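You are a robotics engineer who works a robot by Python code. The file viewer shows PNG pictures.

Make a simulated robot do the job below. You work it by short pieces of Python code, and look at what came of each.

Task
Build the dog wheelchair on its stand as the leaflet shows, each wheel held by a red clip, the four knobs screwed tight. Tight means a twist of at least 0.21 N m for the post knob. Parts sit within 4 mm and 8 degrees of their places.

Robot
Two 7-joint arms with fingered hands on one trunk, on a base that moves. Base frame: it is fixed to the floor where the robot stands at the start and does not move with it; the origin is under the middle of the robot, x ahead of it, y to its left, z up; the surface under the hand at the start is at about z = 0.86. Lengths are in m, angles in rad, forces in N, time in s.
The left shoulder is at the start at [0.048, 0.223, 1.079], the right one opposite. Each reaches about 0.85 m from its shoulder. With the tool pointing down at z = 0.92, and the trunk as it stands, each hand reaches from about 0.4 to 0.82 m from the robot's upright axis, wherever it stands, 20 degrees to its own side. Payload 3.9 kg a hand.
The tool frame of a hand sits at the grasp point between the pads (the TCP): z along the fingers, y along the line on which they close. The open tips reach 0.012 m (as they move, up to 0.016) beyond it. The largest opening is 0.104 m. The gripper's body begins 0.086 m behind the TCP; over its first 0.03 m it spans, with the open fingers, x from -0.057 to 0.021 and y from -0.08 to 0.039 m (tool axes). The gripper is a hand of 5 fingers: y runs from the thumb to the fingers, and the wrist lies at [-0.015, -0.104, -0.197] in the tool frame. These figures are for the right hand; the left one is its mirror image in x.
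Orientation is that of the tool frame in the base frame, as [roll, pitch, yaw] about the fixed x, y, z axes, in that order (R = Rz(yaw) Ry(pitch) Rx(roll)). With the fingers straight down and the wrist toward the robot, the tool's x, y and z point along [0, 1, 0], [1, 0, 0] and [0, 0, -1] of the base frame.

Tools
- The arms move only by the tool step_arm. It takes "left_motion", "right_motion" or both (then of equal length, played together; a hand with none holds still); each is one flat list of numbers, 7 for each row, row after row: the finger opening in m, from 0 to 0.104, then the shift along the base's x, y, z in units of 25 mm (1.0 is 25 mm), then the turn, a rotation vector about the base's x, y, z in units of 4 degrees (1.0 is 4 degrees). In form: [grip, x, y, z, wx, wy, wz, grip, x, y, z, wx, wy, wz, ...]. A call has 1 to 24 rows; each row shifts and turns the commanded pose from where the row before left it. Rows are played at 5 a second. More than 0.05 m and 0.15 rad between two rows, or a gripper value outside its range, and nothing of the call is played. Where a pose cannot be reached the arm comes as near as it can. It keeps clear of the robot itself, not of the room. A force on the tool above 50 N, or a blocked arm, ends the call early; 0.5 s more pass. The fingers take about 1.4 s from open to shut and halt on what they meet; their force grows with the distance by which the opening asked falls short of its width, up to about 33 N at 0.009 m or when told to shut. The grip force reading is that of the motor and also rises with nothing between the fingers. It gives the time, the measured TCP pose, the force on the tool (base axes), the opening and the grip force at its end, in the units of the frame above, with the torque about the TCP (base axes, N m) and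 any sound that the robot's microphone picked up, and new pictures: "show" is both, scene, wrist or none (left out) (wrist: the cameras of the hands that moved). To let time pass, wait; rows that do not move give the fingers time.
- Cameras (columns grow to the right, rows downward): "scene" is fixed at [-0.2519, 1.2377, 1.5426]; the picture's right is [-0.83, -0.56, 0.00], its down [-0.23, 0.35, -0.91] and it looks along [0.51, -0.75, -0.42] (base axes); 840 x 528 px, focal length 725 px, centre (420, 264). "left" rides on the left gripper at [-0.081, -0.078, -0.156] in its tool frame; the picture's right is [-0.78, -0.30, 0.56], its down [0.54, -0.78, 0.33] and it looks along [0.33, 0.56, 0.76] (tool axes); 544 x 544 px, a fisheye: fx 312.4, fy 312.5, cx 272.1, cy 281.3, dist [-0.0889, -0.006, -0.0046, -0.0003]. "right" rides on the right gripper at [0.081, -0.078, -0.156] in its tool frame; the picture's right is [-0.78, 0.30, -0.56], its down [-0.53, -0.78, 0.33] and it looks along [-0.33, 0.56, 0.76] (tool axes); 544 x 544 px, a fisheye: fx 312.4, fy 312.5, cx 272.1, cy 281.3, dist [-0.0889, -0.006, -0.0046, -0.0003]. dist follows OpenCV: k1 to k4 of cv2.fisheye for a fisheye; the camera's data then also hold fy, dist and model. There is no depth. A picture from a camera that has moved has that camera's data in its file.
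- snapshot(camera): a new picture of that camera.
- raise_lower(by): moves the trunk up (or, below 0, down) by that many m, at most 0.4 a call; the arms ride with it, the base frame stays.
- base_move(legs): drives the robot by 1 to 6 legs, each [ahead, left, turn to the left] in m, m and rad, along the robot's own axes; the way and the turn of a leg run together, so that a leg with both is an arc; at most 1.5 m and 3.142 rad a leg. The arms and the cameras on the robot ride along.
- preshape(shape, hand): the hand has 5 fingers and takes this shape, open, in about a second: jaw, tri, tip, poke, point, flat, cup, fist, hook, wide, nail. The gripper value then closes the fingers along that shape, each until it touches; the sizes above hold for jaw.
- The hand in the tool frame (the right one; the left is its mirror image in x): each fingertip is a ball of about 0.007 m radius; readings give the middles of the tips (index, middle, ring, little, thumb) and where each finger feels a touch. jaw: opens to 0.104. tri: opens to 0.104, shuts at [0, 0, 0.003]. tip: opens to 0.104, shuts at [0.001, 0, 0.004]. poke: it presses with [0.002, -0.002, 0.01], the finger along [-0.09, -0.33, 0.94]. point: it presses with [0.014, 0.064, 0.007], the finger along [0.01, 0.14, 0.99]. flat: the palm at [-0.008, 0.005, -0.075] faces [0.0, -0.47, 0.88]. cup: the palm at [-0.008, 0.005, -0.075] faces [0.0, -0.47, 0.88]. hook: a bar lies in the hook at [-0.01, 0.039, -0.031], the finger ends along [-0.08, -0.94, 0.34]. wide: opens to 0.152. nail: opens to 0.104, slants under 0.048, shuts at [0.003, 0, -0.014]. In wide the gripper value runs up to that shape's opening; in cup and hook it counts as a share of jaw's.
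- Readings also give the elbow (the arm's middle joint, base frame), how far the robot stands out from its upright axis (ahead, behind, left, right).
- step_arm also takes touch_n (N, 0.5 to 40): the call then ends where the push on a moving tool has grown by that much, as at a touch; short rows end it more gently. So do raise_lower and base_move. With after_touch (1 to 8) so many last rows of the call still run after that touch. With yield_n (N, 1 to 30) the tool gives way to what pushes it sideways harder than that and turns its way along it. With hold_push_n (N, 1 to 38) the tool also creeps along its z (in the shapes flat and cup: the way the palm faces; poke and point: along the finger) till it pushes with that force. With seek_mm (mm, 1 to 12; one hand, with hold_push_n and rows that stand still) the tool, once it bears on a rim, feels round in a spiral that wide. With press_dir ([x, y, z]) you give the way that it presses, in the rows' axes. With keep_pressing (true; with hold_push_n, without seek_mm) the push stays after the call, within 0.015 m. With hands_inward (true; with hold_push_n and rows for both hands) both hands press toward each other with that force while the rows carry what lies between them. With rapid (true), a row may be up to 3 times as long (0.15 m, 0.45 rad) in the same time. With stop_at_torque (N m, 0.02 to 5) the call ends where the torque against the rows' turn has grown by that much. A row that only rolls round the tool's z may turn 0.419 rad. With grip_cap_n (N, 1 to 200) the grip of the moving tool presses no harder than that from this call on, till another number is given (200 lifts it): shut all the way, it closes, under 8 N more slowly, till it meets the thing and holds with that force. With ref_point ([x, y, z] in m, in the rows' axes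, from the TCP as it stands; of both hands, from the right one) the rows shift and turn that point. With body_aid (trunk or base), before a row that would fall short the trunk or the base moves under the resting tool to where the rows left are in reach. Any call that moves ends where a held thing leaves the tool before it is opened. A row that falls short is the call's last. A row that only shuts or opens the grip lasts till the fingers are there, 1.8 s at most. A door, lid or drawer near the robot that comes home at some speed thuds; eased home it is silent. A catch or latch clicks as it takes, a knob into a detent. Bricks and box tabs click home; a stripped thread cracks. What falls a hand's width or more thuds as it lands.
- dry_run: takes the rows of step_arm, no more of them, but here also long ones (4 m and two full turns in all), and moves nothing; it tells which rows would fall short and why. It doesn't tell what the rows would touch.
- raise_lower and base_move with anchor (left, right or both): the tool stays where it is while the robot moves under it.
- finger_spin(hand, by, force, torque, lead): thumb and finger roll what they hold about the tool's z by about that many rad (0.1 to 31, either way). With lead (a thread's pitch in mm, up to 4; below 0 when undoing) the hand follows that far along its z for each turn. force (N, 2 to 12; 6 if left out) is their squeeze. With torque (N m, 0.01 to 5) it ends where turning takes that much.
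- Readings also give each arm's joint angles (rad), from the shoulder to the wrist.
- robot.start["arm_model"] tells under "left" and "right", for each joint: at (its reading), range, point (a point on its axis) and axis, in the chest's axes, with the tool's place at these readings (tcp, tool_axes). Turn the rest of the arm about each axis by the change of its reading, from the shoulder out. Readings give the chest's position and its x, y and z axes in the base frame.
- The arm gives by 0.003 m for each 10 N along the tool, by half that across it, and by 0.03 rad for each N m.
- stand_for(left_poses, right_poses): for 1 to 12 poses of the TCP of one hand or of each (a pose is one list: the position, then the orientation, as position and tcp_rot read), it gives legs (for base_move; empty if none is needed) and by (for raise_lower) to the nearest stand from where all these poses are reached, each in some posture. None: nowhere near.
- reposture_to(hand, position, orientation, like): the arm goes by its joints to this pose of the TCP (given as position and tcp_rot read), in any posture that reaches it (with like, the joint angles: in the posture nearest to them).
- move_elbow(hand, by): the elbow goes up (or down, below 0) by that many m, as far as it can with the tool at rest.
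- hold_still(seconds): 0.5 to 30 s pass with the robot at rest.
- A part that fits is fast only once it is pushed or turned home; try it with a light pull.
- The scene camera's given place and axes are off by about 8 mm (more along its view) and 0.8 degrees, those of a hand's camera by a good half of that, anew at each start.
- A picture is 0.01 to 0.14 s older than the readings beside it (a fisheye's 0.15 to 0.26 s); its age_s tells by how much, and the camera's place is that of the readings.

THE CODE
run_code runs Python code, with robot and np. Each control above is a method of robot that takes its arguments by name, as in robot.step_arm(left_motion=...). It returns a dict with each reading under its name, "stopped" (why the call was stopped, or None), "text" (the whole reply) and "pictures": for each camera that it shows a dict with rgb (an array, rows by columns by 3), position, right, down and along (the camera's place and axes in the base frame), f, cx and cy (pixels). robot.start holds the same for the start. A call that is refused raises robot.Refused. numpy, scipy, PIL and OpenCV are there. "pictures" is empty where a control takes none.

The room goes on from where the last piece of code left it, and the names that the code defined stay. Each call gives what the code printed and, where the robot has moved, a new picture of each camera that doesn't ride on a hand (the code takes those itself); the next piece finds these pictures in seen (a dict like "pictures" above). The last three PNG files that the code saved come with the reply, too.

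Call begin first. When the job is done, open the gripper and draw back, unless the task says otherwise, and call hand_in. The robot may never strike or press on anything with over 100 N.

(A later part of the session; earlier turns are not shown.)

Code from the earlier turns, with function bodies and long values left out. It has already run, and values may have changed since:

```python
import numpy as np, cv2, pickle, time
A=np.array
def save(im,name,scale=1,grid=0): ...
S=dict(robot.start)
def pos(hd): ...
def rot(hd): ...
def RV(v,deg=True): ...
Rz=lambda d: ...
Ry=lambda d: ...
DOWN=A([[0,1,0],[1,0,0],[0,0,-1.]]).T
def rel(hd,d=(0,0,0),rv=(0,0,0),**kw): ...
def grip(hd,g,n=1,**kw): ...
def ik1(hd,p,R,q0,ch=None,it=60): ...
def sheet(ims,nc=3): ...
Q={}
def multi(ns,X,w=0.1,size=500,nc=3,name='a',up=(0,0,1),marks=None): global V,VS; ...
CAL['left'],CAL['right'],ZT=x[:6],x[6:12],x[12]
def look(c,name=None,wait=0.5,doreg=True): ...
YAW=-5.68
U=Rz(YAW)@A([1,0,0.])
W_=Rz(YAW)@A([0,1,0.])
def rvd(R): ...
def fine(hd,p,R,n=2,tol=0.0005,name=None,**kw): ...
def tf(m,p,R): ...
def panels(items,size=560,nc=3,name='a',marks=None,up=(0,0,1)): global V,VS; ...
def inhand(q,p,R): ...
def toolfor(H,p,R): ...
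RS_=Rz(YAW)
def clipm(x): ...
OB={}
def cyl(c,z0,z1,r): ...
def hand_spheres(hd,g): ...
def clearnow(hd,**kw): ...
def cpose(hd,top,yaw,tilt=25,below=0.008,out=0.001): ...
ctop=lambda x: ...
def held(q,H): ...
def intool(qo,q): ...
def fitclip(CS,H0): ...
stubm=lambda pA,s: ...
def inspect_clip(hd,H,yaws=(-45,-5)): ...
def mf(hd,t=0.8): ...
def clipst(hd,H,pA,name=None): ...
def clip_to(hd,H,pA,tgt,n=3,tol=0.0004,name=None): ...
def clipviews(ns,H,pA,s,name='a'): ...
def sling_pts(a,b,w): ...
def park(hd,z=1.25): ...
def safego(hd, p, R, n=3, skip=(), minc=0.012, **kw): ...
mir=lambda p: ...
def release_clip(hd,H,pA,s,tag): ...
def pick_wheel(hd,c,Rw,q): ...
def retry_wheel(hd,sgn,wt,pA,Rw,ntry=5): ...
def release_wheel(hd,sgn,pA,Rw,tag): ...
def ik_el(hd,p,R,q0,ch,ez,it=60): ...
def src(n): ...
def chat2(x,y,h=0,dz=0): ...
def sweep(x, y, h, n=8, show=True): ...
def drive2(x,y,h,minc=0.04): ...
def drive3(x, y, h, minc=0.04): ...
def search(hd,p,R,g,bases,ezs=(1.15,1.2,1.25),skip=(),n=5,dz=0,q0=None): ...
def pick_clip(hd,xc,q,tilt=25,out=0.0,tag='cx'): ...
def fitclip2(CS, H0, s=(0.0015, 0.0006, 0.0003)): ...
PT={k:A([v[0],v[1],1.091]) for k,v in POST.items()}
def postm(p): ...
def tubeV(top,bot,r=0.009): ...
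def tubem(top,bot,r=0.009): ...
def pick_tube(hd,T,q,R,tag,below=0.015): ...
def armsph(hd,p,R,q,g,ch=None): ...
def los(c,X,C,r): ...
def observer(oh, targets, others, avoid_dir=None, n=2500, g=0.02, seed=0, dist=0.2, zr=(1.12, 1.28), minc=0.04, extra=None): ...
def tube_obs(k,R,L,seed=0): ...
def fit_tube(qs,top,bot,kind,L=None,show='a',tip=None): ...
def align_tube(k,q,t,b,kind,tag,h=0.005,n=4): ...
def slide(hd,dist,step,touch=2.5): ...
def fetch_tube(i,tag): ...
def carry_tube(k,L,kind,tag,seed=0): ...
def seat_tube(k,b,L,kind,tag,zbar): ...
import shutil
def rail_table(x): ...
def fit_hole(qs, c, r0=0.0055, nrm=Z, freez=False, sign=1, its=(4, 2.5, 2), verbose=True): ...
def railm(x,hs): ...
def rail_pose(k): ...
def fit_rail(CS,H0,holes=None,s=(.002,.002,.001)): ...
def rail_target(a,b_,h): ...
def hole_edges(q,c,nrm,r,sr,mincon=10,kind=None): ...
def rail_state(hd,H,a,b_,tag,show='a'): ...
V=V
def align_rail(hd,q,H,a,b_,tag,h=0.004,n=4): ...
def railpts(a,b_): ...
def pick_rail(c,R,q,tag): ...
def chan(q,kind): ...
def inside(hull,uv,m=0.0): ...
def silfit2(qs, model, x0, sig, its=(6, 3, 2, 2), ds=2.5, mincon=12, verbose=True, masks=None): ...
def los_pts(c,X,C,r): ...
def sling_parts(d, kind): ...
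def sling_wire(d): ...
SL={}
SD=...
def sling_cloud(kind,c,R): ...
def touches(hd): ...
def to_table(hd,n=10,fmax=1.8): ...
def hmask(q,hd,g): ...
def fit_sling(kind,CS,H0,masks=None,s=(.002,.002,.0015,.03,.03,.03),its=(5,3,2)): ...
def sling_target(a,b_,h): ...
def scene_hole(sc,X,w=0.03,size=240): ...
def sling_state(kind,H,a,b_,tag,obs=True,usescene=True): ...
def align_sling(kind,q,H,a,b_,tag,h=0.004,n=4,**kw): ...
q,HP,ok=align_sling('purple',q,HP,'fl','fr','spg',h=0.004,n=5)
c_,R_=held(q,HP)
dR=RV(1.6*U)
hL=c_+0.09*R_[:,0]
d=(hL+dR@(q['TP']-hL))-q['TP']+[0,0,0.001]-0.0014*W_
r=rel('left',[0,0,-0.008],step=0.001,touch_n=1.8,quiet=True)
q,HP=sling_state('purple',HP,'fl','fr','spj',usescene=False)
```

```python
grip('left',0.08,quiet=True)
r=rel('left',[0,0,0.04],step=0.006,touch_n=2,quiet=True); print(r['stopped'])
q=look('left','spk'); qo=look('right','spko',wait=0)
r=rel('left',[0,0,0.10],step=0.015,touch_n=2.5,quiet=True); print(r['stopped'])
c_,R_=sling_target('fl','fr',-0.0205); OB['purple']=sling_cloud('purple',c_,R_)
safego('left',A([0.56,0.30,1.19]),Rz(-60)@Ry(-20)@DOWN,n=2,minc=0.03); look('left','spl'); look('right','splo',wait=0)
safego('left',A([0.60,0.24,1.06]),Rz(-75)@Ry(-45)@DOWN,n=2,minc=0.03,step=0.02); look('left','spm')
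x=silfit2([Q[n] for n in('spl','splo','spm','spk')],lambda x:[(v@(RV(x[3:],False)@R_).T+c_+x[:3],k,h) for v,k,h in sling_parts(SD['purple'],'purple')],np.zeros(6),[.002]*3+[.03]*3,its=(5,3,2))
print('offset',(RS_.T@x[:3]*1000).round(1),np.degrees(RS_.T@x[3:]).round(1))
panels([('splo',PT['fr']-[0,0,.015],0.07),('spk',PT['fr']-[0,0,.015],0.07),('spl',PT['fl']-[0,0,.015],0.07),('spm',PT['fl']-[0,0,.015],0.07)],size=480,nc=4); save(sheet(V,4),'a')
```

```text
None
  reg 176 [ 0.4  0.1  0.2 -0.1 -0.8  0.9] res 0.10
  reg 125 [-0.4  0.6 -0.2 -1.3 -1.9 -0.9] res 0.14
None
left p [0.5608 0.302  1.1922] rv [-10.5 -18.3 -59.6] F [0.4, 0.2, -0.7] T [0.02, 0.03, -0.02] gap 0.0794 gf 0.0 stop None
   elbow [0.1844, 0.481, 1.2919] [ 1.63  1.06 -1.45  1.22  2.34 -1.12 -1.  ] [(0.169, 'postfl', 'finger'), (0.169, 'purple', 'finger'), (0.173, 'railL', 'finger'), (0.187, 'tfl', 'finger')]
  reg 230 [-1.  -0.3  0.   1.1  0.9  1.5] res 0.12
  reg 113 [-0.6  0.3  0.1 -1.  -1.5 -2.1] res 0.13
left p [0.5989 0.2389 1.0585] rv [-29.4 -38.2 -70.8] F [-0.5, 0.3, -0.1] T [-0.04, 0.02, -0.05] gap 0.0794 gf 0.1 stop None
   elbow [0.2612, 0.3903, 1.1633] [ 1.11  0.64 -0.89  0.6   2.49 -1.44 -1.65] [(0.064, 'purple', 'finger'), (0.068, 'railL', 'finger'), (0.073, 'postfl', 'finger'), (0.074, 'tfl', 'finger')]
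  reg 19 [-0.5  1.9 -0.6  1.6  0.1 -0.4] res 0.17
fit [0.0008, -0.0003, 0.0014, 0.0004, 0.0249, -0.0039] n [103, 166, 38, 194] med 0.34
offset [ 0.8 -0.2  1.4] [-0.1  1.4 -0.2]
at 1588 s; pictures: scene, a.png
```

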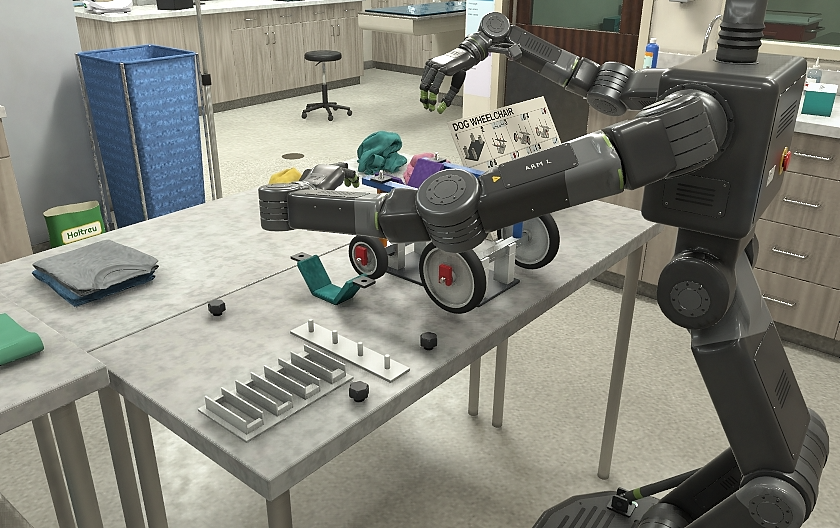

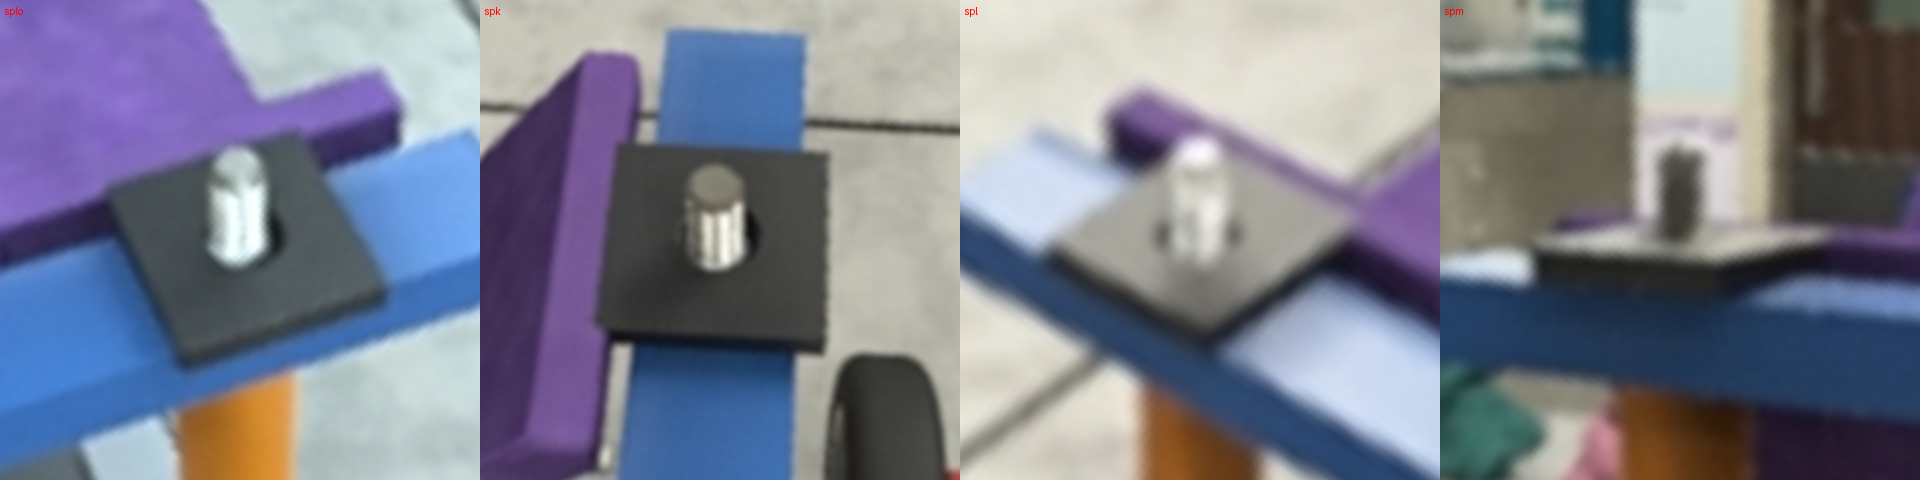

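```python
safego('left',A([0.56,0.32,1.2]),Rz(-60)@Ry(-20)@DOWN,n=2,minc=0.03); park('left',1.28)
safego('right',pos('right')+[-0.08,-0.06,0.09],rot('right'),n=1,minc=0.03); park('right',1.28)
c_,R_=sling_target('fl','fr',-0.0195); OB['purple']=sling_cloud('purple',c_,R_)
x=SL['teal']; Rp=Rz(x[3]-90)@DOWN; pp=A([x[0],x[1],ZT+0.012])-0.005*Rp[:,0]
search('left',pp,Rp,0.06,[(x_,y,h) for x_ in(0.03,0.1) for y in(0.2,0.3,0.4) for h in(0,-20)],ezs=(1.15,1.22),n=5);
ct,Rct=sling_target('nl','nr',-0.02)
search('left',ct-[0,0,0.05],Rz(YAW)@DOWN,0.06,[(x_,y,0) for x_ in(-0.2,-0.14,-0.08) for y in(-0.15,-0.05,0.05)],ezs=(1.2,1.27),n=5);
```

```text
left p [0.5613 0.3185 1.2003] rv [-10.1 -18.4 -59.2] F [-0.1, -0.5, -0.6] T [0.01, 0.01, 0.01] gap 0.0794 gf 0.1 stop None
   elbow [0.2004, 0.4751, 1.2586] [ 1.45  1.01 -1.06  1.16  2.13 -1.28 -0.93] [(0.19, 'purple', 'finger'), (0.191, 'postfl', 'finger'), (0.194, 'railL', 'finger'), (0.208, 'tfl', 'finger')]
left parked [0.4196 0.2681 1.2779] elbow [0.104, 0.5209, 1.2941] None
right p [ 0.5465 -0.1831  1.2681] rv [  6.8 -22.4  74.6] F [-1.0, -0.1, 0.2] T [0.02, -0.04, 0.0] gap 0.0208 gf 0.1 stop None
   elbow [0.2686, -0.4355, 1.238] [ 1.37  0.68 -0.7   1.35  1.8  -1.41 -0.73] [(0.171, 'leaflet', 'finger'), (0.2, 'postfr', 'finger'), (0.207, 'purple', 'finger'), (0.212, 'railR', 'finger')]
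right parked [ 0.4207 -0.2932  1.2824] elbow [0.1316, -0.5416, 1.2687] None
hand [(-0.001, 'table', 'finger'), (0.003, 'teal', 'finger'), (0.008, 'axles', 'finger'), (0.008, 'cf', 'finger')]
   (0.191, 0.94, 0.03, 0.2, -20, [0.4, 0.51, 1.15], [1.04, 0.7, -1.26, 0.99, 1.91, -1.06, -1.31], [(0.191, 'knob2', 'upper')])
   (0.194, 0.82, 0.03, 0.3, -20, [0.42, 0.54, 1.15], [1.12, 0.48, -1.35, 0.86, 1.89, -1.0, -1.21], [(0.194, 'knob2', 'upper')])
   (0.191, 0.75, 0.1, 0.2, 0, [0.4, 0.51, 1.15], [1.15, 0.35, -1.46, 0.95, 1.91, -1.06, -1.31], [(0.191, 'knob2', 'upper')])
   (0.204, 1.06, 0.1, 0.2, -20, [0.44, 0.56, 1.15], [0.94, 0.88, -1.26, 1.39, 1.8, -0.93, -1.09], [(0.204, 'knob2', 'upper')])
   (0.22, 1.06, 0.1, 0.3, -20, [0.47, 0.59, 1.15], [1.07, 0.66, -1.42, 1.29, 1.75, -0.86, -0.93], [(0.22, 'knob2', 'upper')])
hand [(0.019, 'railL', 'finger'), (0.027, 'postnl', 'finger'), (0.031, 'tnl', 'finger'), (0.057, 'railR', 'hand')]
   (0.409, 0.83, -0.2, -0.15, 0, [0.05, 0.28, 1.2], [1.24, 0.75, -1.25, 1.61, 0.9, -1.18, 0.77], [(0.409, 'knob2', 'upper')])
   (0.2, 0.85, -0.2, -0.15, 0, [0.06, 0.28, 1.27], [1.55, 0.78, -1.71, 1.61, 1.04, -0.97, 0.93], [])
   (0.368, 0.74, -0.2, -0.05, 0, [0.09, 0.32, 1.2], [1.29, 0.53, -1.32, 1.56, 0.81, -1.27, 0.95], [(0.368, 'knob2', 'upper'), (0.393, 'rack', 'upper')])
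   (0.415, 0.85, -0.2, -0.05, 0, [0.1, 0.32, 1.27], [1.56, 0.54, -1.72, 1.56, 0.98, -1.07, 1.12], [(0.415, 'knob2', 'upper')])
   (0.364, 0.75, -0.14, 0.05, 0, [0.18, 0.36, 1.27], [1.56, 0.35, -1.72, 1.68, 0.9, -1.25, 1.39], [(0.364, 'knob2', 'upper'), (0.381, 'rack', 'upper')])
at 1598 s; pictures: scene
```

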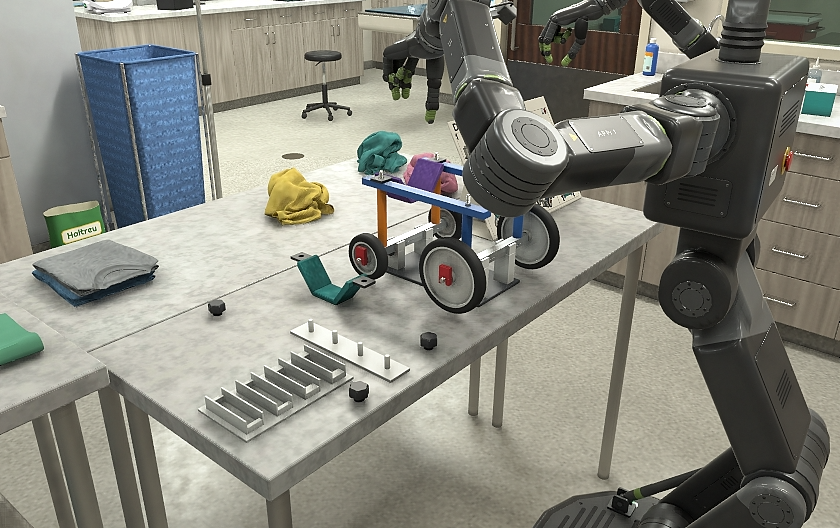

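```python
drive2(0.1,0.22,0); grip('left',0.06,quiet=True)
safego('left',pp+[0,0.02,0.33],Rp,n=3,minc=0.03)
safego('left',pp+[0,0.01,0.12],Rp,n=3,minc=0.02,step=0.02); q=look('left','sta')
xx=silfit2([q,Q['sl2'],Q['sl3']],lambda y:[(v@Rz(y[3]).T+y[:3],k,h) for v,k,h in sling_parts(SD['teal'],'teal')],x[:4],[.002]*3+[1],its=(4,2,2)); print(x[:4])
r=rel('left',pp+[0,0.001,0.045]-q['TP'],rvd(Rp@q['TR'].T),step=0.008,touch_n=1.5,quiet=True); assert not r['stopped']
q=look('left','stb'); clearnow('left'); print(q['TP']-pp)
multi([q,look('scene',wait=0)],x[:3]-[0,0,0.025],w=0.23,size=800,nc=2,marks=tf(sling_wire(SD['teal']),x[:3],Rz(x[3])))
```

```text
{'left': ((0.222, 'postnl', 'finger'), [-0.0, -0.01, -0.11]), 'right': ((0.187, 'postfr', 'finger'), [0.1, 0.22, 0.0])}
base [0.1015, 0.2174, -0.002] None
left p [0.6227 0.2768 1.196 ] rv [ -0.3   0.3 -95.8] F [0.0, 0.1, 0.1] T [-0.01, -0.01, -0.06] gap 0.0592 gf 0.0 stop None
   elbow [0.4167, 0.5503, 1.2876] [ 1.59  0.4  -1.17  1.13  1.92 -1.54 -0.87] [(0.149, 'postfl', 'finger'), (0.151, 'purple', 'finger'), (0.157, 'railL', 'finger'), (0.169, 'tfl', 'finger')]
left p [0.6217 0.2659 0.991 ] rv [ -0.1   0.2 -95.8] F [0.2, -0.5, 0.1] T [0.02, -0.01, -0.02] gap 0.0592 gf 0.0 stop None
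   elbow [0.4055, 0.5537, 1.1873] [ 1.26  0.41 -1.28  1.18  1.79 -1.24 -1.04] [(0.048, 'cf', 'finger'), (0.05, 'wfl', 'finger'), (0.066, 'axles', 'finger'), (0.078, 'teal', 'finger')]
  reg 93 [-1.   0.1  1.   0.9 -1.   0.5] res 0.11
fit [0.6265, 0.2559, 0.9213, -5.7461] n [166, 188, 200] med 0.25
[ 0.6265  0.256   0.9217 -5.7726]
  reg 42 [-0.3  0.1  1.4  0.4  0.   0.5] res 0.11
   clear [(0.014, 'cf', 'finger'), (0.017, 'axles', 'finger'), (0.03, 'wfl', 'finger'), (0.032, 'teal', 'finger')]
[0.0016 0.0023 0.0454]
at 1616 s; pictures: scene, a.png
```

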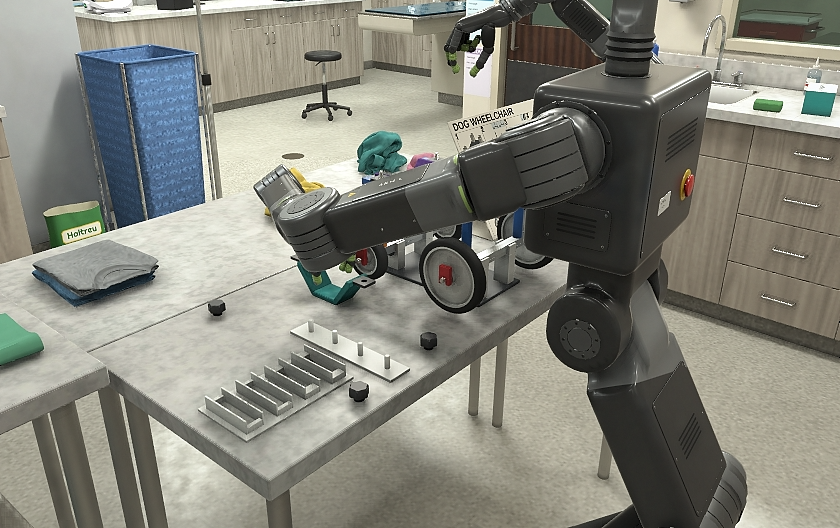

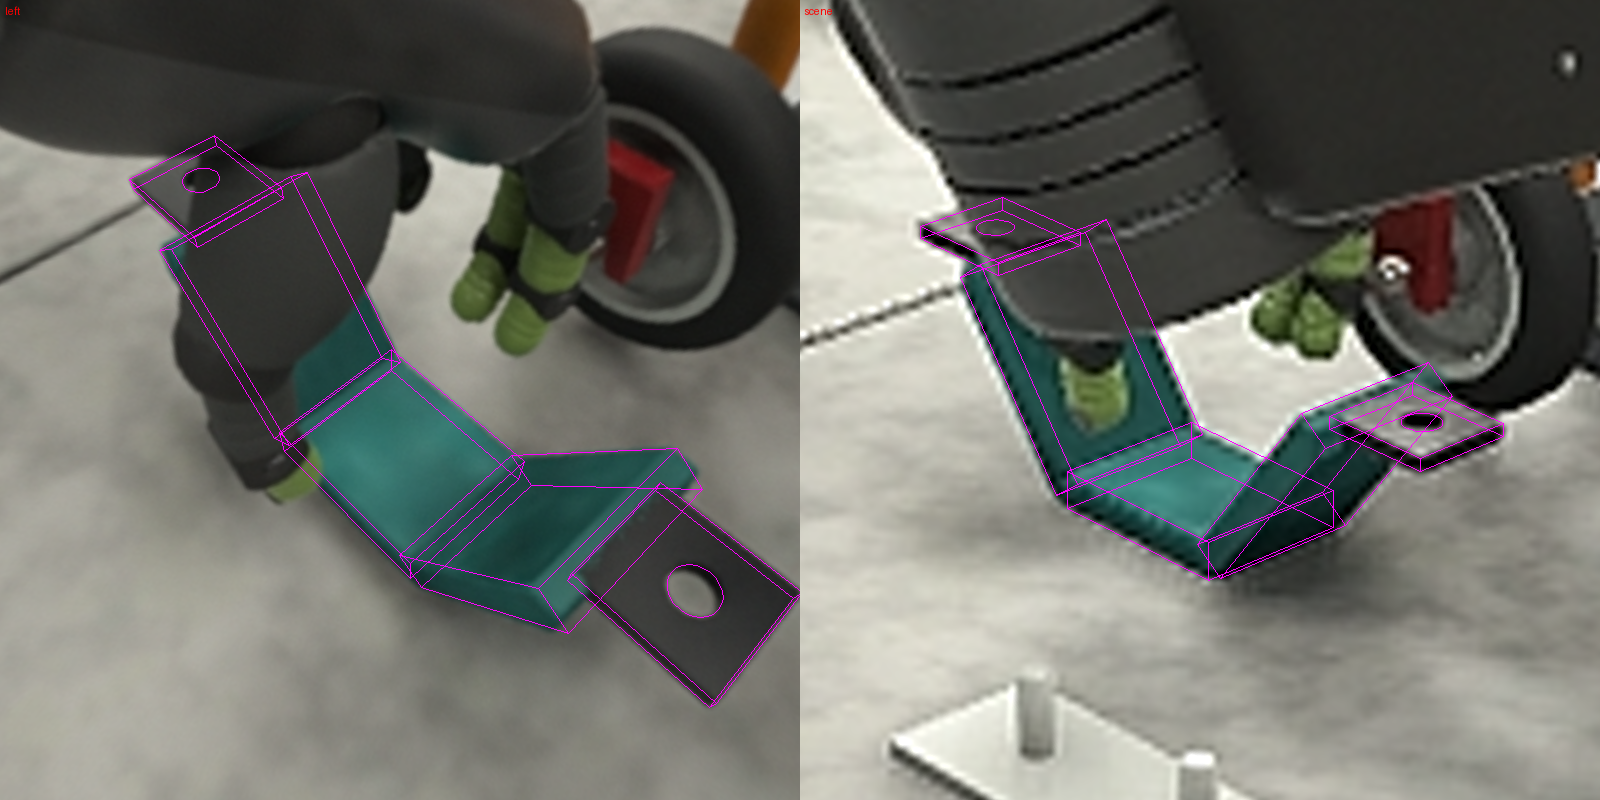

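```python
r=rel('left',pp+[0,0.0005,0.014]-q['TP'],rvd(Rp@q['TR'].T),step=0.004,touch_n=1.5,quiet=True); assert not r['stopped']
q=fine('left',pp+[0,0.0005,0.006],Rp,n=2,tol=0.001,touch_n=1.5); assert not S['stopped']
to_table('left'); q=look('left','stc'); print(q['TP']-pp); assert q['TP'][2]-pp[2]<0.003
rel('left',[0,0,0.0003],quiet=True)
grip('left',0.0,n=3,grip_cap_n=14); print(touches('left'),pos('left')[2]-ZT)
rel('left',[0,0,0.012],step=0.002,quiet=True); print(mf('left'),touches('left'),S['left_finger_gap'])
HT0=inhand(q,x[:3],Rz(x[3])); q2=look('left','std')
C_,r_=hand_spheres('left',0.046); mk=(C_[:-9],r_[:-9]*0.85)
HT=fit_sling('teal',[intool(q2,q2)],HT0,[mk]); print(HT0[0],HT[0],rvd(HT[1]@HT0[1].T))
c_,R_=held(q2,HT); multi([q2,look('scene',wait=0)],c_-[0,0,0.025],w=0.23,size=800,nc=2,marks=tf(sling_wire(SD['teal']),c_,R_))
```

```text
reg 44 [-0.2 -0.4  1.1  0.1  0.7  0. ] res 0.17
  err mm [-0.  -0.9 -7.8] deg [0.1  0.16 0.08]
  reg 22 [ 0.5  0.1  1.4  0.5 -0.2  0. ] res 0.15
  err mm [-0.3 -1.3 -0.1] deg [0.14 0.11 0.11]
  reg 29 [ 0.2  0.1  1.4  0.7 -0.3  0.6] res 0.16
  err mm [ 0.5  0.7 -0.2] deg [-0.3  -0.2  -0.39]
0.0171 [-0.3 -0.1  0. ] None
0.0157 [-0.3 -0.2 -0. ] None
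0.0141 [-0.1  0.1 -0.2] None
0.0142 [ 0.2 -0.2  0.2] None
0.0151 [0.  0.4 2.1] [None, [0.0121, 0.0369, 0.0118], None, None, None]
  reg 19 [ 0.2  0.1  0.5  0.2 -0.3  0.2] res 0.14
[-0.0008 -0.001   0.002 ]
left p [0.622  0.2553 0.8711] rv [ -0.    0.3 -95.4] F [-0.7, 0.1, 0.3] T [-0.04, -0.03, -0.02] gap 0.0465 gf 14.7 stop None
[[-0.0081, 0.0244, 0.0041], [0.0093, 0.0265, 0.0049], None, None, [0.001, -0.0268, 0.0036]] 0.012683796049723695
[ 0.1363 -0.0568 -0.63  ] [[-0.0085, 0.0252, 0.0039], [0.0088, 0.0252, 0.0042], None, None, [0.0, -0.0272, 0.003]] 0.0465
  reg 69 [-0.4 -0.8  1.3  0.4  0.2  0.4] res 0.16
fit [0.0, -0.0001, 0.0011, 0.0015, -0.0172, 0.0009] n [162] med 0.21
[ 0.0056 -0.0011 -0.0493] [ 0.0056 -0.0012 -0.0482] [ 0.088  -0.9856  0.0533]
at 1633 s; pictures: scene, a.png
```

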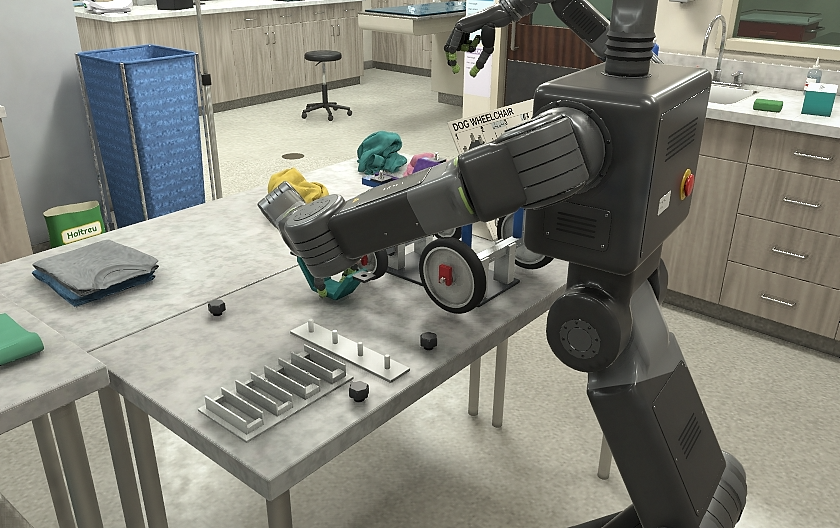

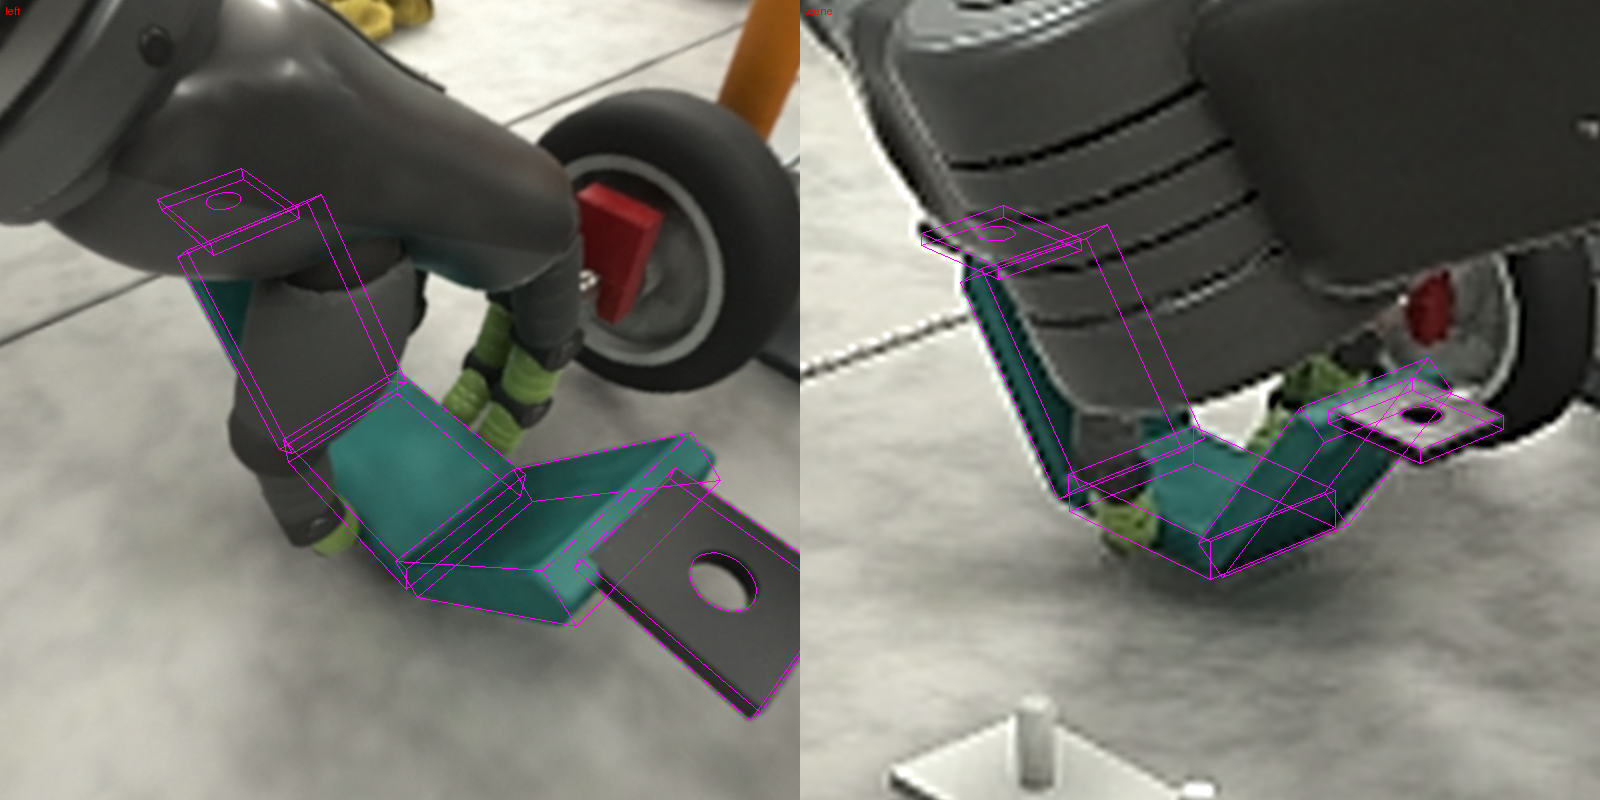

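```python
OB.pop('teal')
r=rel('left',[0,0.02,0.04],step=0.006,touch_n=2,quiet=True); assert not r['stopped']
safego('left',pos('left')+[-0.01,0.03,0.28],rot('left'),n=3,minc=0.015,step=0.015); print(touches('left'),S['left_finger_gap'])
safego('left',A([0.64,0.34,1.21]),Rz(-6)@DOWN,n=3,minc=0.03,step=0.015,rstep=0.07); print(touches('left'),S['left_finger_gap'])
drive2(-0.18,-0.08,0); print(touches('left'),S['left_finger_gap'])
ct,Rct=sling_target('nl','nr',0.02); pt,Rt=toolfor(HT,ct,Rct); print(pt,rvd(Rt@DOWN.T),pos('left'),pos('right'))
safego('left',pt+[0,0,0.12],Rt,n=1,minc=0.03,step=0.015)
q=look('left','ste'); HT=fit_sling('teal',[intool(q,q)],HT,[mk]); pt,Rt=toolfor(HT,ct,Rct)
r=rel('left',pt+[0,0,0.005]-q['TP'],rvd(Rt@q['TR'].T),step=0.008,touch_n=1.5,quiet=True); assert not r['stopped']; clearnow('left')
oth=[armsph('left',pt+[0,0,dz],Rt,ik1('left',pt+[0,0,dz],Rt,S['left_joint angles'])[0],0.046) for dz in(0.01,-0.045,0.1)]
po,Ro=observer('right',[PT['nr'],PT['nr']+[0,0,0.02]],oth,avoid_dir=U,extra=sling_cloud('teal',ct,Rct),zr=(1.12,1.22),minc=0.045,dist=0.23,n=4000)
safego('right',po+[-0.02,-0.05,0.07],Ro,n=2,minc=0.04); safego('right',po,Ro,n=1,minc=0.04,step=0.02)
q,HT=sling_state('teal',HT,'nl','nr','stf')
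```

```text
left p [0.6137 0.3055 1.2032] rv [  0.1   0.3 -95.4] F [0.6, 0.0, -0.9] T [0.02, 0.01, 0.0] gap 0.0446 gf 13.8 stop None
   elbow [0.4094, 0.575, 1.2893] [ 1.59  0.48 -1.17  1.2   1.95 -1.56 -0.86] [(0.195, 'purple', 'finger'), (0.196, 'postfl', 'finger'), (0.2, 'railL', 'finger'), (0.211, 'tfl', 'finger')]
[[-0.0091, 0.0236, 0.0038], [0.0095, 0.0255, 0.0039], None, None, [0.0015, -0.0273, 0.0034]] 0.0446
left p [0.6395 0.3401 1.2117] rv [ 0.1  0.  -6. ] F [0.0, -0.4, -0.1] T [-0.02, 0.03, -0.02] gap 0.0452 gf 14.0 stop None
   elbow [0.3845, 0.6146, 1.3324] [ 1.75  0.63 -1.41  1.67  1.22 -1.44  0.94] [(0.236, 'purple', 'finger'), (0.239, 'postfl', 'finger'), (0.242, 'railL', 'finger'), (0.252, 'tfl', 'finger')]
[[-0.008, 0.0249, 0.0044], [0.0089, 0.0243, 0.0036], None, None, [0.0001, -0.0273, 0.0025]] 0.0452
{'left': ((0.121, 'postnl', 'finger'), [-0.14, -0.04, 0.0]), 'right': ((0.187, 'postfr', 'finger'), [0.1, 0.22, -0.11])}
base [-0.1852, -0.0834, -0.003] None
[[-0.0091, 0.0256, 0.0046], [0.0088, 0.0247, 0.004], None, None, [-0.0002, -0.0271, 0.0025]] 0.0449
[0.3766 0.0461 1.0684] [ 0.8477  0.0159 -5.308 ] [0.3545 0.0421 1.2123] [ 0.2378 -0.3594  1.2813]
left p [0.3779 0.0475 1.187 ] rv [ 0.7 -0.1 -5.4] F [0.0, -0.7, -1.1] T [-0.06, 0.0, 0.0] gap 0.0449 gf 14.0 stop None
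   elbow [0.1058, 0.3128, 1.3162] [ 1.72  0.61 -1.43  1.61  1.18 -1.4   0.91] [(0.115, 'postnr', 'finger'), (0.121, 'postnl', 'finger'), (0.125, 'railR', 'finger'), (0.13, 'railL', 'finger')]
  reg 99 [-0.   0.6 -0.2 -0.5  1.1  0.8] res 0.16
fit [0.0004, -0.0001, 0.0011, -0.0056, -0.0152, 0.0166] n [134] med 0.19
   clear [(0.05, 'postnl', 'finger'), (0.054, 'railL', 'finger'), (0.06, 'railR', 'finger'), (0.07, 'tnl', 'finger')]
observer right [ 0.445 -0.099  1.138] [ 15. -26.  84.] cam-target [-0.02 -0.19  0.13] score 0.93 1151
right p [ 0.4253 -0.1466  1.208 ] rv [ 15.6 -25.9  83.8] F [0.2, -0.5, -0.4] T [0.02, -0.01, 0.01] gap 0.0208 gf 0.1 stop None
   elbow [0.1368, -0.4019, 1.2251] [ 1.36  0.34 -0.73  0.9   1.84 -1.38 -1.08] [(0.15, 'railR', 'finger'), (0.152, 'postnr', 'finger'), (0.176, 'tnr', 'finger'), (0.195, 'purple', 'finger')]
right p [ 0.445  -0.1023  1.1384] rv [ 15.6 -25.7  83.9] F [0.2, 0.2, 0.6] T [-0.02, 0.01, -0.06] gap 0.0208 gf 0.0 stop None
   elbow [0.1426, -0.3645, 1.1999] [ 1.29  0.22 -0.74  0.77  1.79 -1.3  -1.21] [(0.065, 'railR', 'finger'), (0.091, 'postnr', 'finger'), (0.108, 'tnr', 'finger'), (0.123, 'wnr', 'finger')]
  reg 50 [-0.3  0.5  0.2 -0.4  0.3 -0. ] res 0.14
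  reg 68 [-0.3  1.3 -1.1 -0.2 -0.9  1.8] res 0.14
fit [-0.0004, -0.0011, -0.0004, -0.0083, 0.0108, -0.0379] n [141, 24] med 0.25
   scene moves left hole by [ 0.5 -0.   2.9] score 118
   nl hole-tip [-3.5  1.  29.4]
   nr hole-tip [ 2.6  0.8 24.6]
   tilt [ 1.51 -0.32  1.74] F [ 0.  -0.4 -0.4] gap 0.045
at 1663 s; pictures: scene, a.png
```

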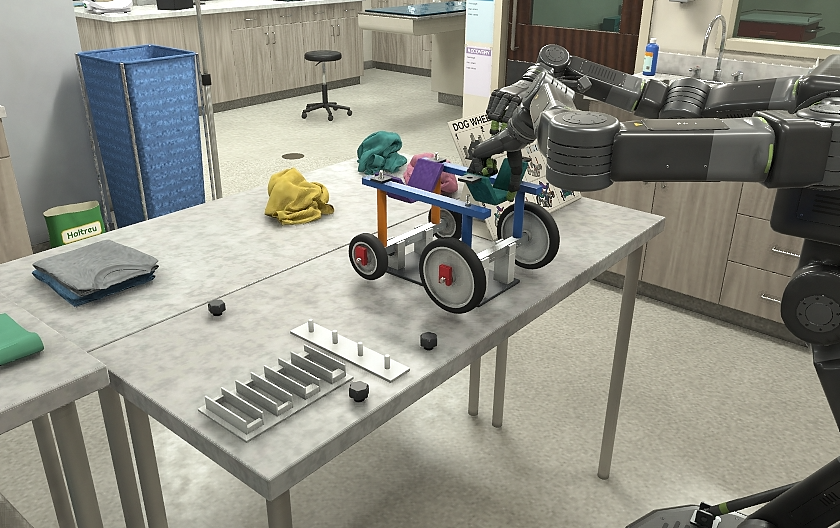

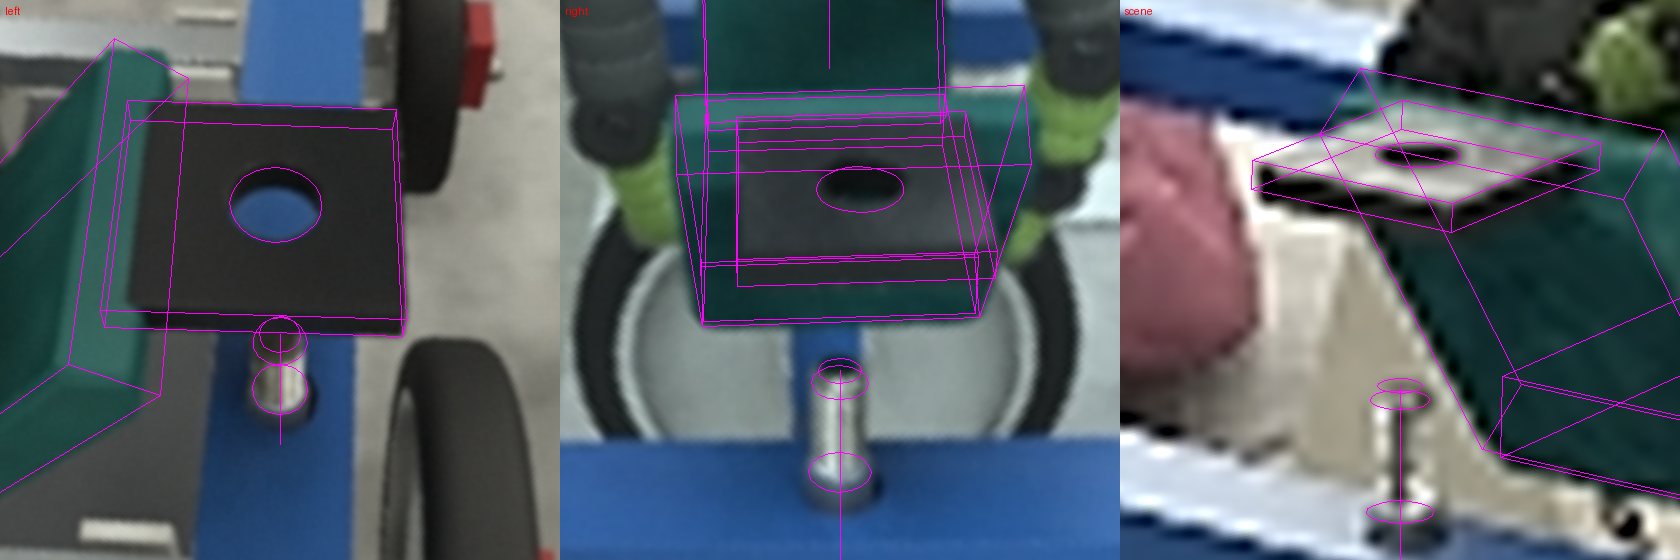

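```python
PT['nl']=PT['nl']-0.0005*U
q,HT,ok=align_sling('teal',q,HT,'nl','nr','stg',h=0.01,n=1)
q,HT,ok=align_sling('teal',q,HT,'nl','nr','stg',h=0.004,n=5); print(ok); shutil.copy('a.png','b.png')
if ok:
    r=rel('left',[0,0,-0.010],step=0.0015,touch_n=1.5,quiet=True); print(r['stopped'])
    q,HT2=sling_state('teal',HT,'nl','nr','sth',usescene=False)
```

```text
reg 52 [ 0.2 -0.4  0.  -0.5 -0.  -0.5] res 0.14
  reg 62 [-0.3  1.3 -1.1 -0.1 -1.   1.7] res 0.14
fit [0.0001, 0.0003, 0.0019, 0.0016, -0.0253, 0.0097] n [129, 31] med 0.28
   scene moves left hole by [-1.1  0.1  4.1] score 133
   nl hole-tip [-1.8 -2.6 11.6]
   nr hole-tip [-1.4 -3.  12. ]
   tilt [-0.13  0.11  0.09] F [ 0.1 -0.1 -0.6] gap 0.045
  reg 50 [ 0.1  0.5  0.5  0.3 -0.6 -0.3] res 0.11
  reg 59 [-0.3  1.2 -1.1  0.  -0.7  1.7] res 0.13
fit [-0.0004, 0.0001, 0.0015, -0.0016, -0.0122, 0.0035] n [125, 24] med 0.25
   scene moves left hole by [-1.4  0.   4.3] score 124
   nl hole-tip [-1.5 -0.2  4.1]
   nr hole-tip [-1.8 -0.6  2.5]
   tilt [ 0.49 -0.02 -0.13] F [-0.1 -0.  -0.7] gap 0.045
  reg 53 [-0.6  0.3  0.3 -1.2  0.6  0.4] res 0.13
  reg 57 [-0.3  1.2 -1.2  0.  -0.9  1.7] res 0.14
fit [0.0004, 0.0009, 0.0021, 0.0025, -0.0289, 0.0132] n [124, 27] med 0.29
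   scene moves left hole by [-0.5  0.1  3.9] score 143
   nl hole-tip [2.5 1.4 3. ]
   nr hole-tip [0.5 1.  4.1]
   tilt [-0.39 -0.13 -0.7 ] F [-0.   0.1 -0.4] gap 0.0448
  reg 51 [-0.1  0.5  0.5 -0.4 -0.1  0. ] res 0.13
  reg 66 [-0.2  1.2 -1.2  0.  -0.7  1.5] res 0.14
fit [0.0, 0.0002, 0.002, -0.0035, -0.021, 0.0018] n [126, 30] med 0.29
   scene moves left hole by [0.  0.  3.1] score 124
   nl hole-tip [-0.4  0.3  4. ]
   nr hole-tip [-0.2 -0.1  4.5]
   tilt [-0.21  0.17  0.  ] F [ 0.1  0.  -0.2] gap 0.0448
True
None
  reg 43 [ 0.1  0.4  0.5 -0.8 -0.5  0.5] res 0.15
  reg 65 [-0.3  1.3 -1.1 -0.2 -0.9  1.8] res 0.15
fit [-0.0001, 0.0002, 0.0017, 0.0029, -0.0174, -0.0002] n [123, 31] med 0.30
   nl hole-tip [ 0.5 -0.8 -8.7]
   nr hole-tip [ 0.7 -1.1 -5. ]
   tilt [-1.21  0.36 -0.  ] F [ 0.2 -0.1 -0.4] gap 0.0448
at 1672 s; pictures: scene, b.png, a.png
```

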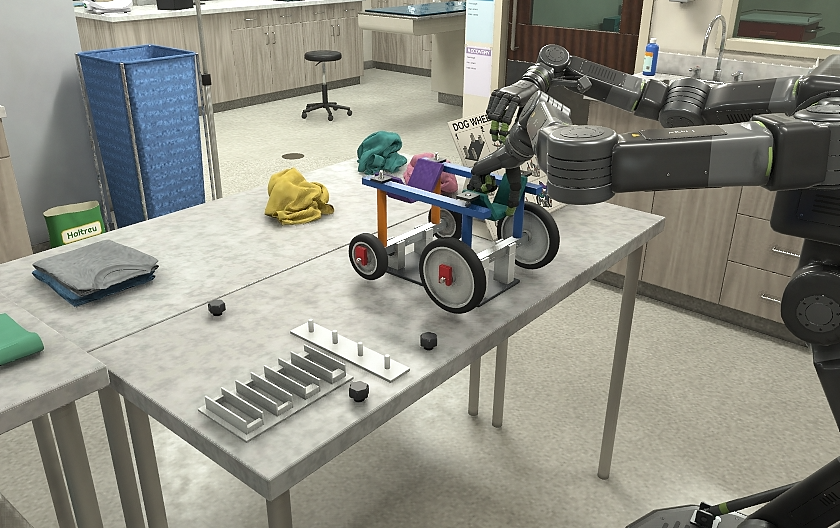

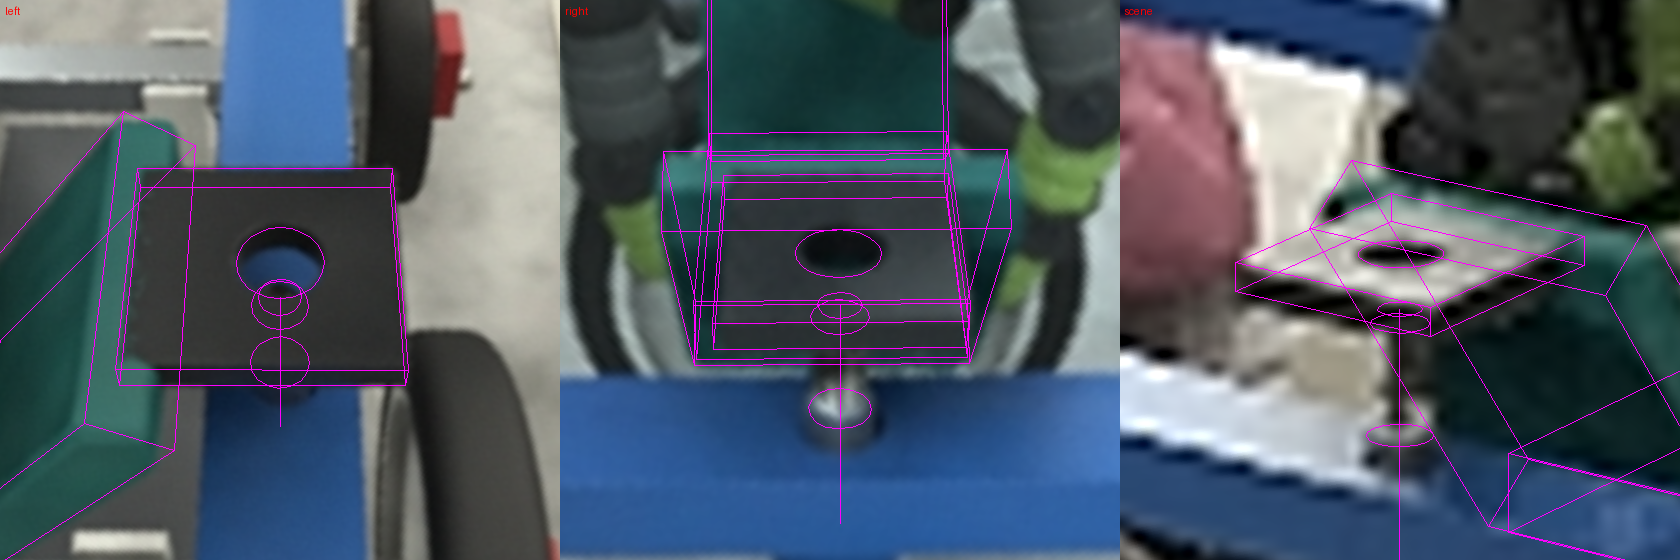

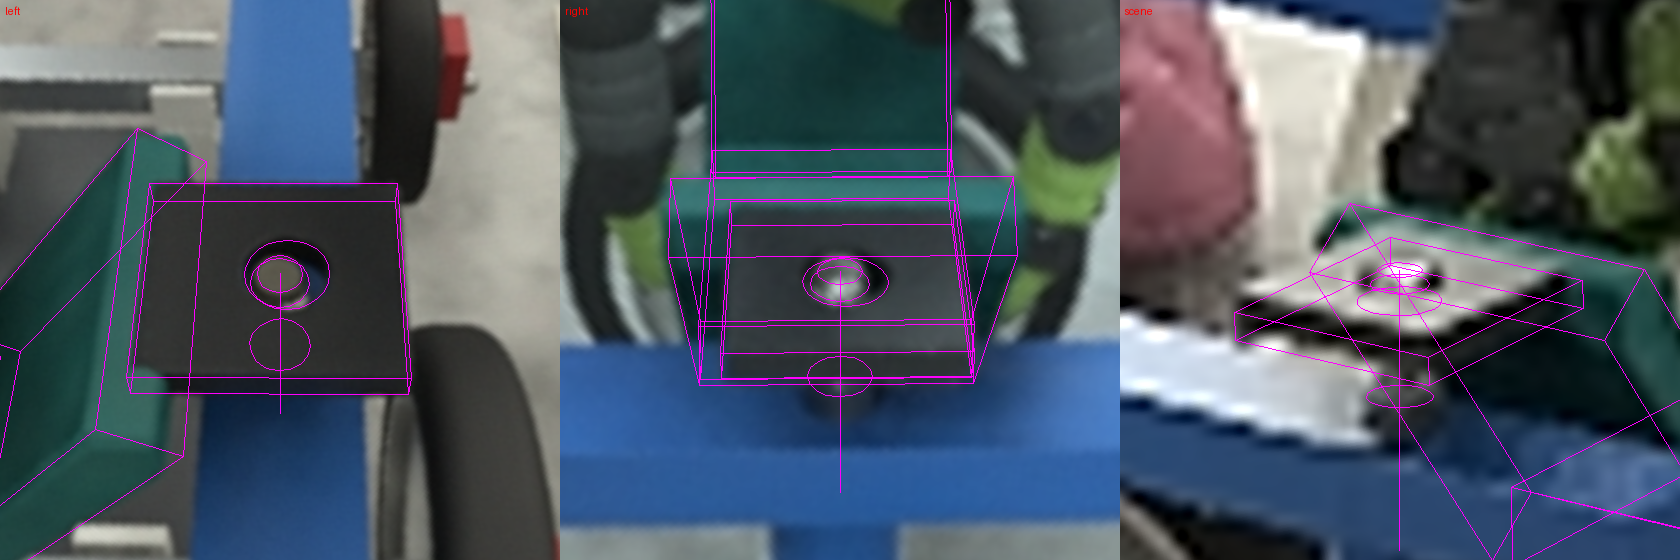

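```python
r=rel('left',0.0006*W_-0.0005*U+[0,0,-0.006],step=0.0015,touch_n=1.5,quiet=True); print(r['stopped'])
r=rel('left',[0,0,-0.013],step=0.001,touch_n=1.8,quiet=True); print(r['stopped'])
q,HT2=sling_state('teal',HT,'nl','nr','sti',usescene=False)
```

```text
None
  > stopped in row 9 (left hand): the force on the tool changed by as much as was asked; the commanded pose now lies on the row's line, as far along as the tool got
stopped in row 9 (left hand): the force on the tool changed by as much as was asked; the commanded pose now lies on the row's line, as far along as the tool got
  reg 38 [-0.3  0.5  0.3 -0.3  0.3  0.3] res 0.11
  reg 67 [-0.3  1.3 -1.2 -0.3 -1.   1.4] res 0.16
fit [-0.0011, 0.0002, 0.0008, 0.0067, 0.0226, 0.0099] n [127, 40] med 0.30
   nl hole-tip [  0.5  -0.2 -16.1]
   nr hole-tip [ -1.1  -0.6 -19.5]
   tilt [ 1.04  0.58 -0.55] F [0.5 1.2 0.5] gap 0.0452
at 1676 s; pictures: scene, a.png
```

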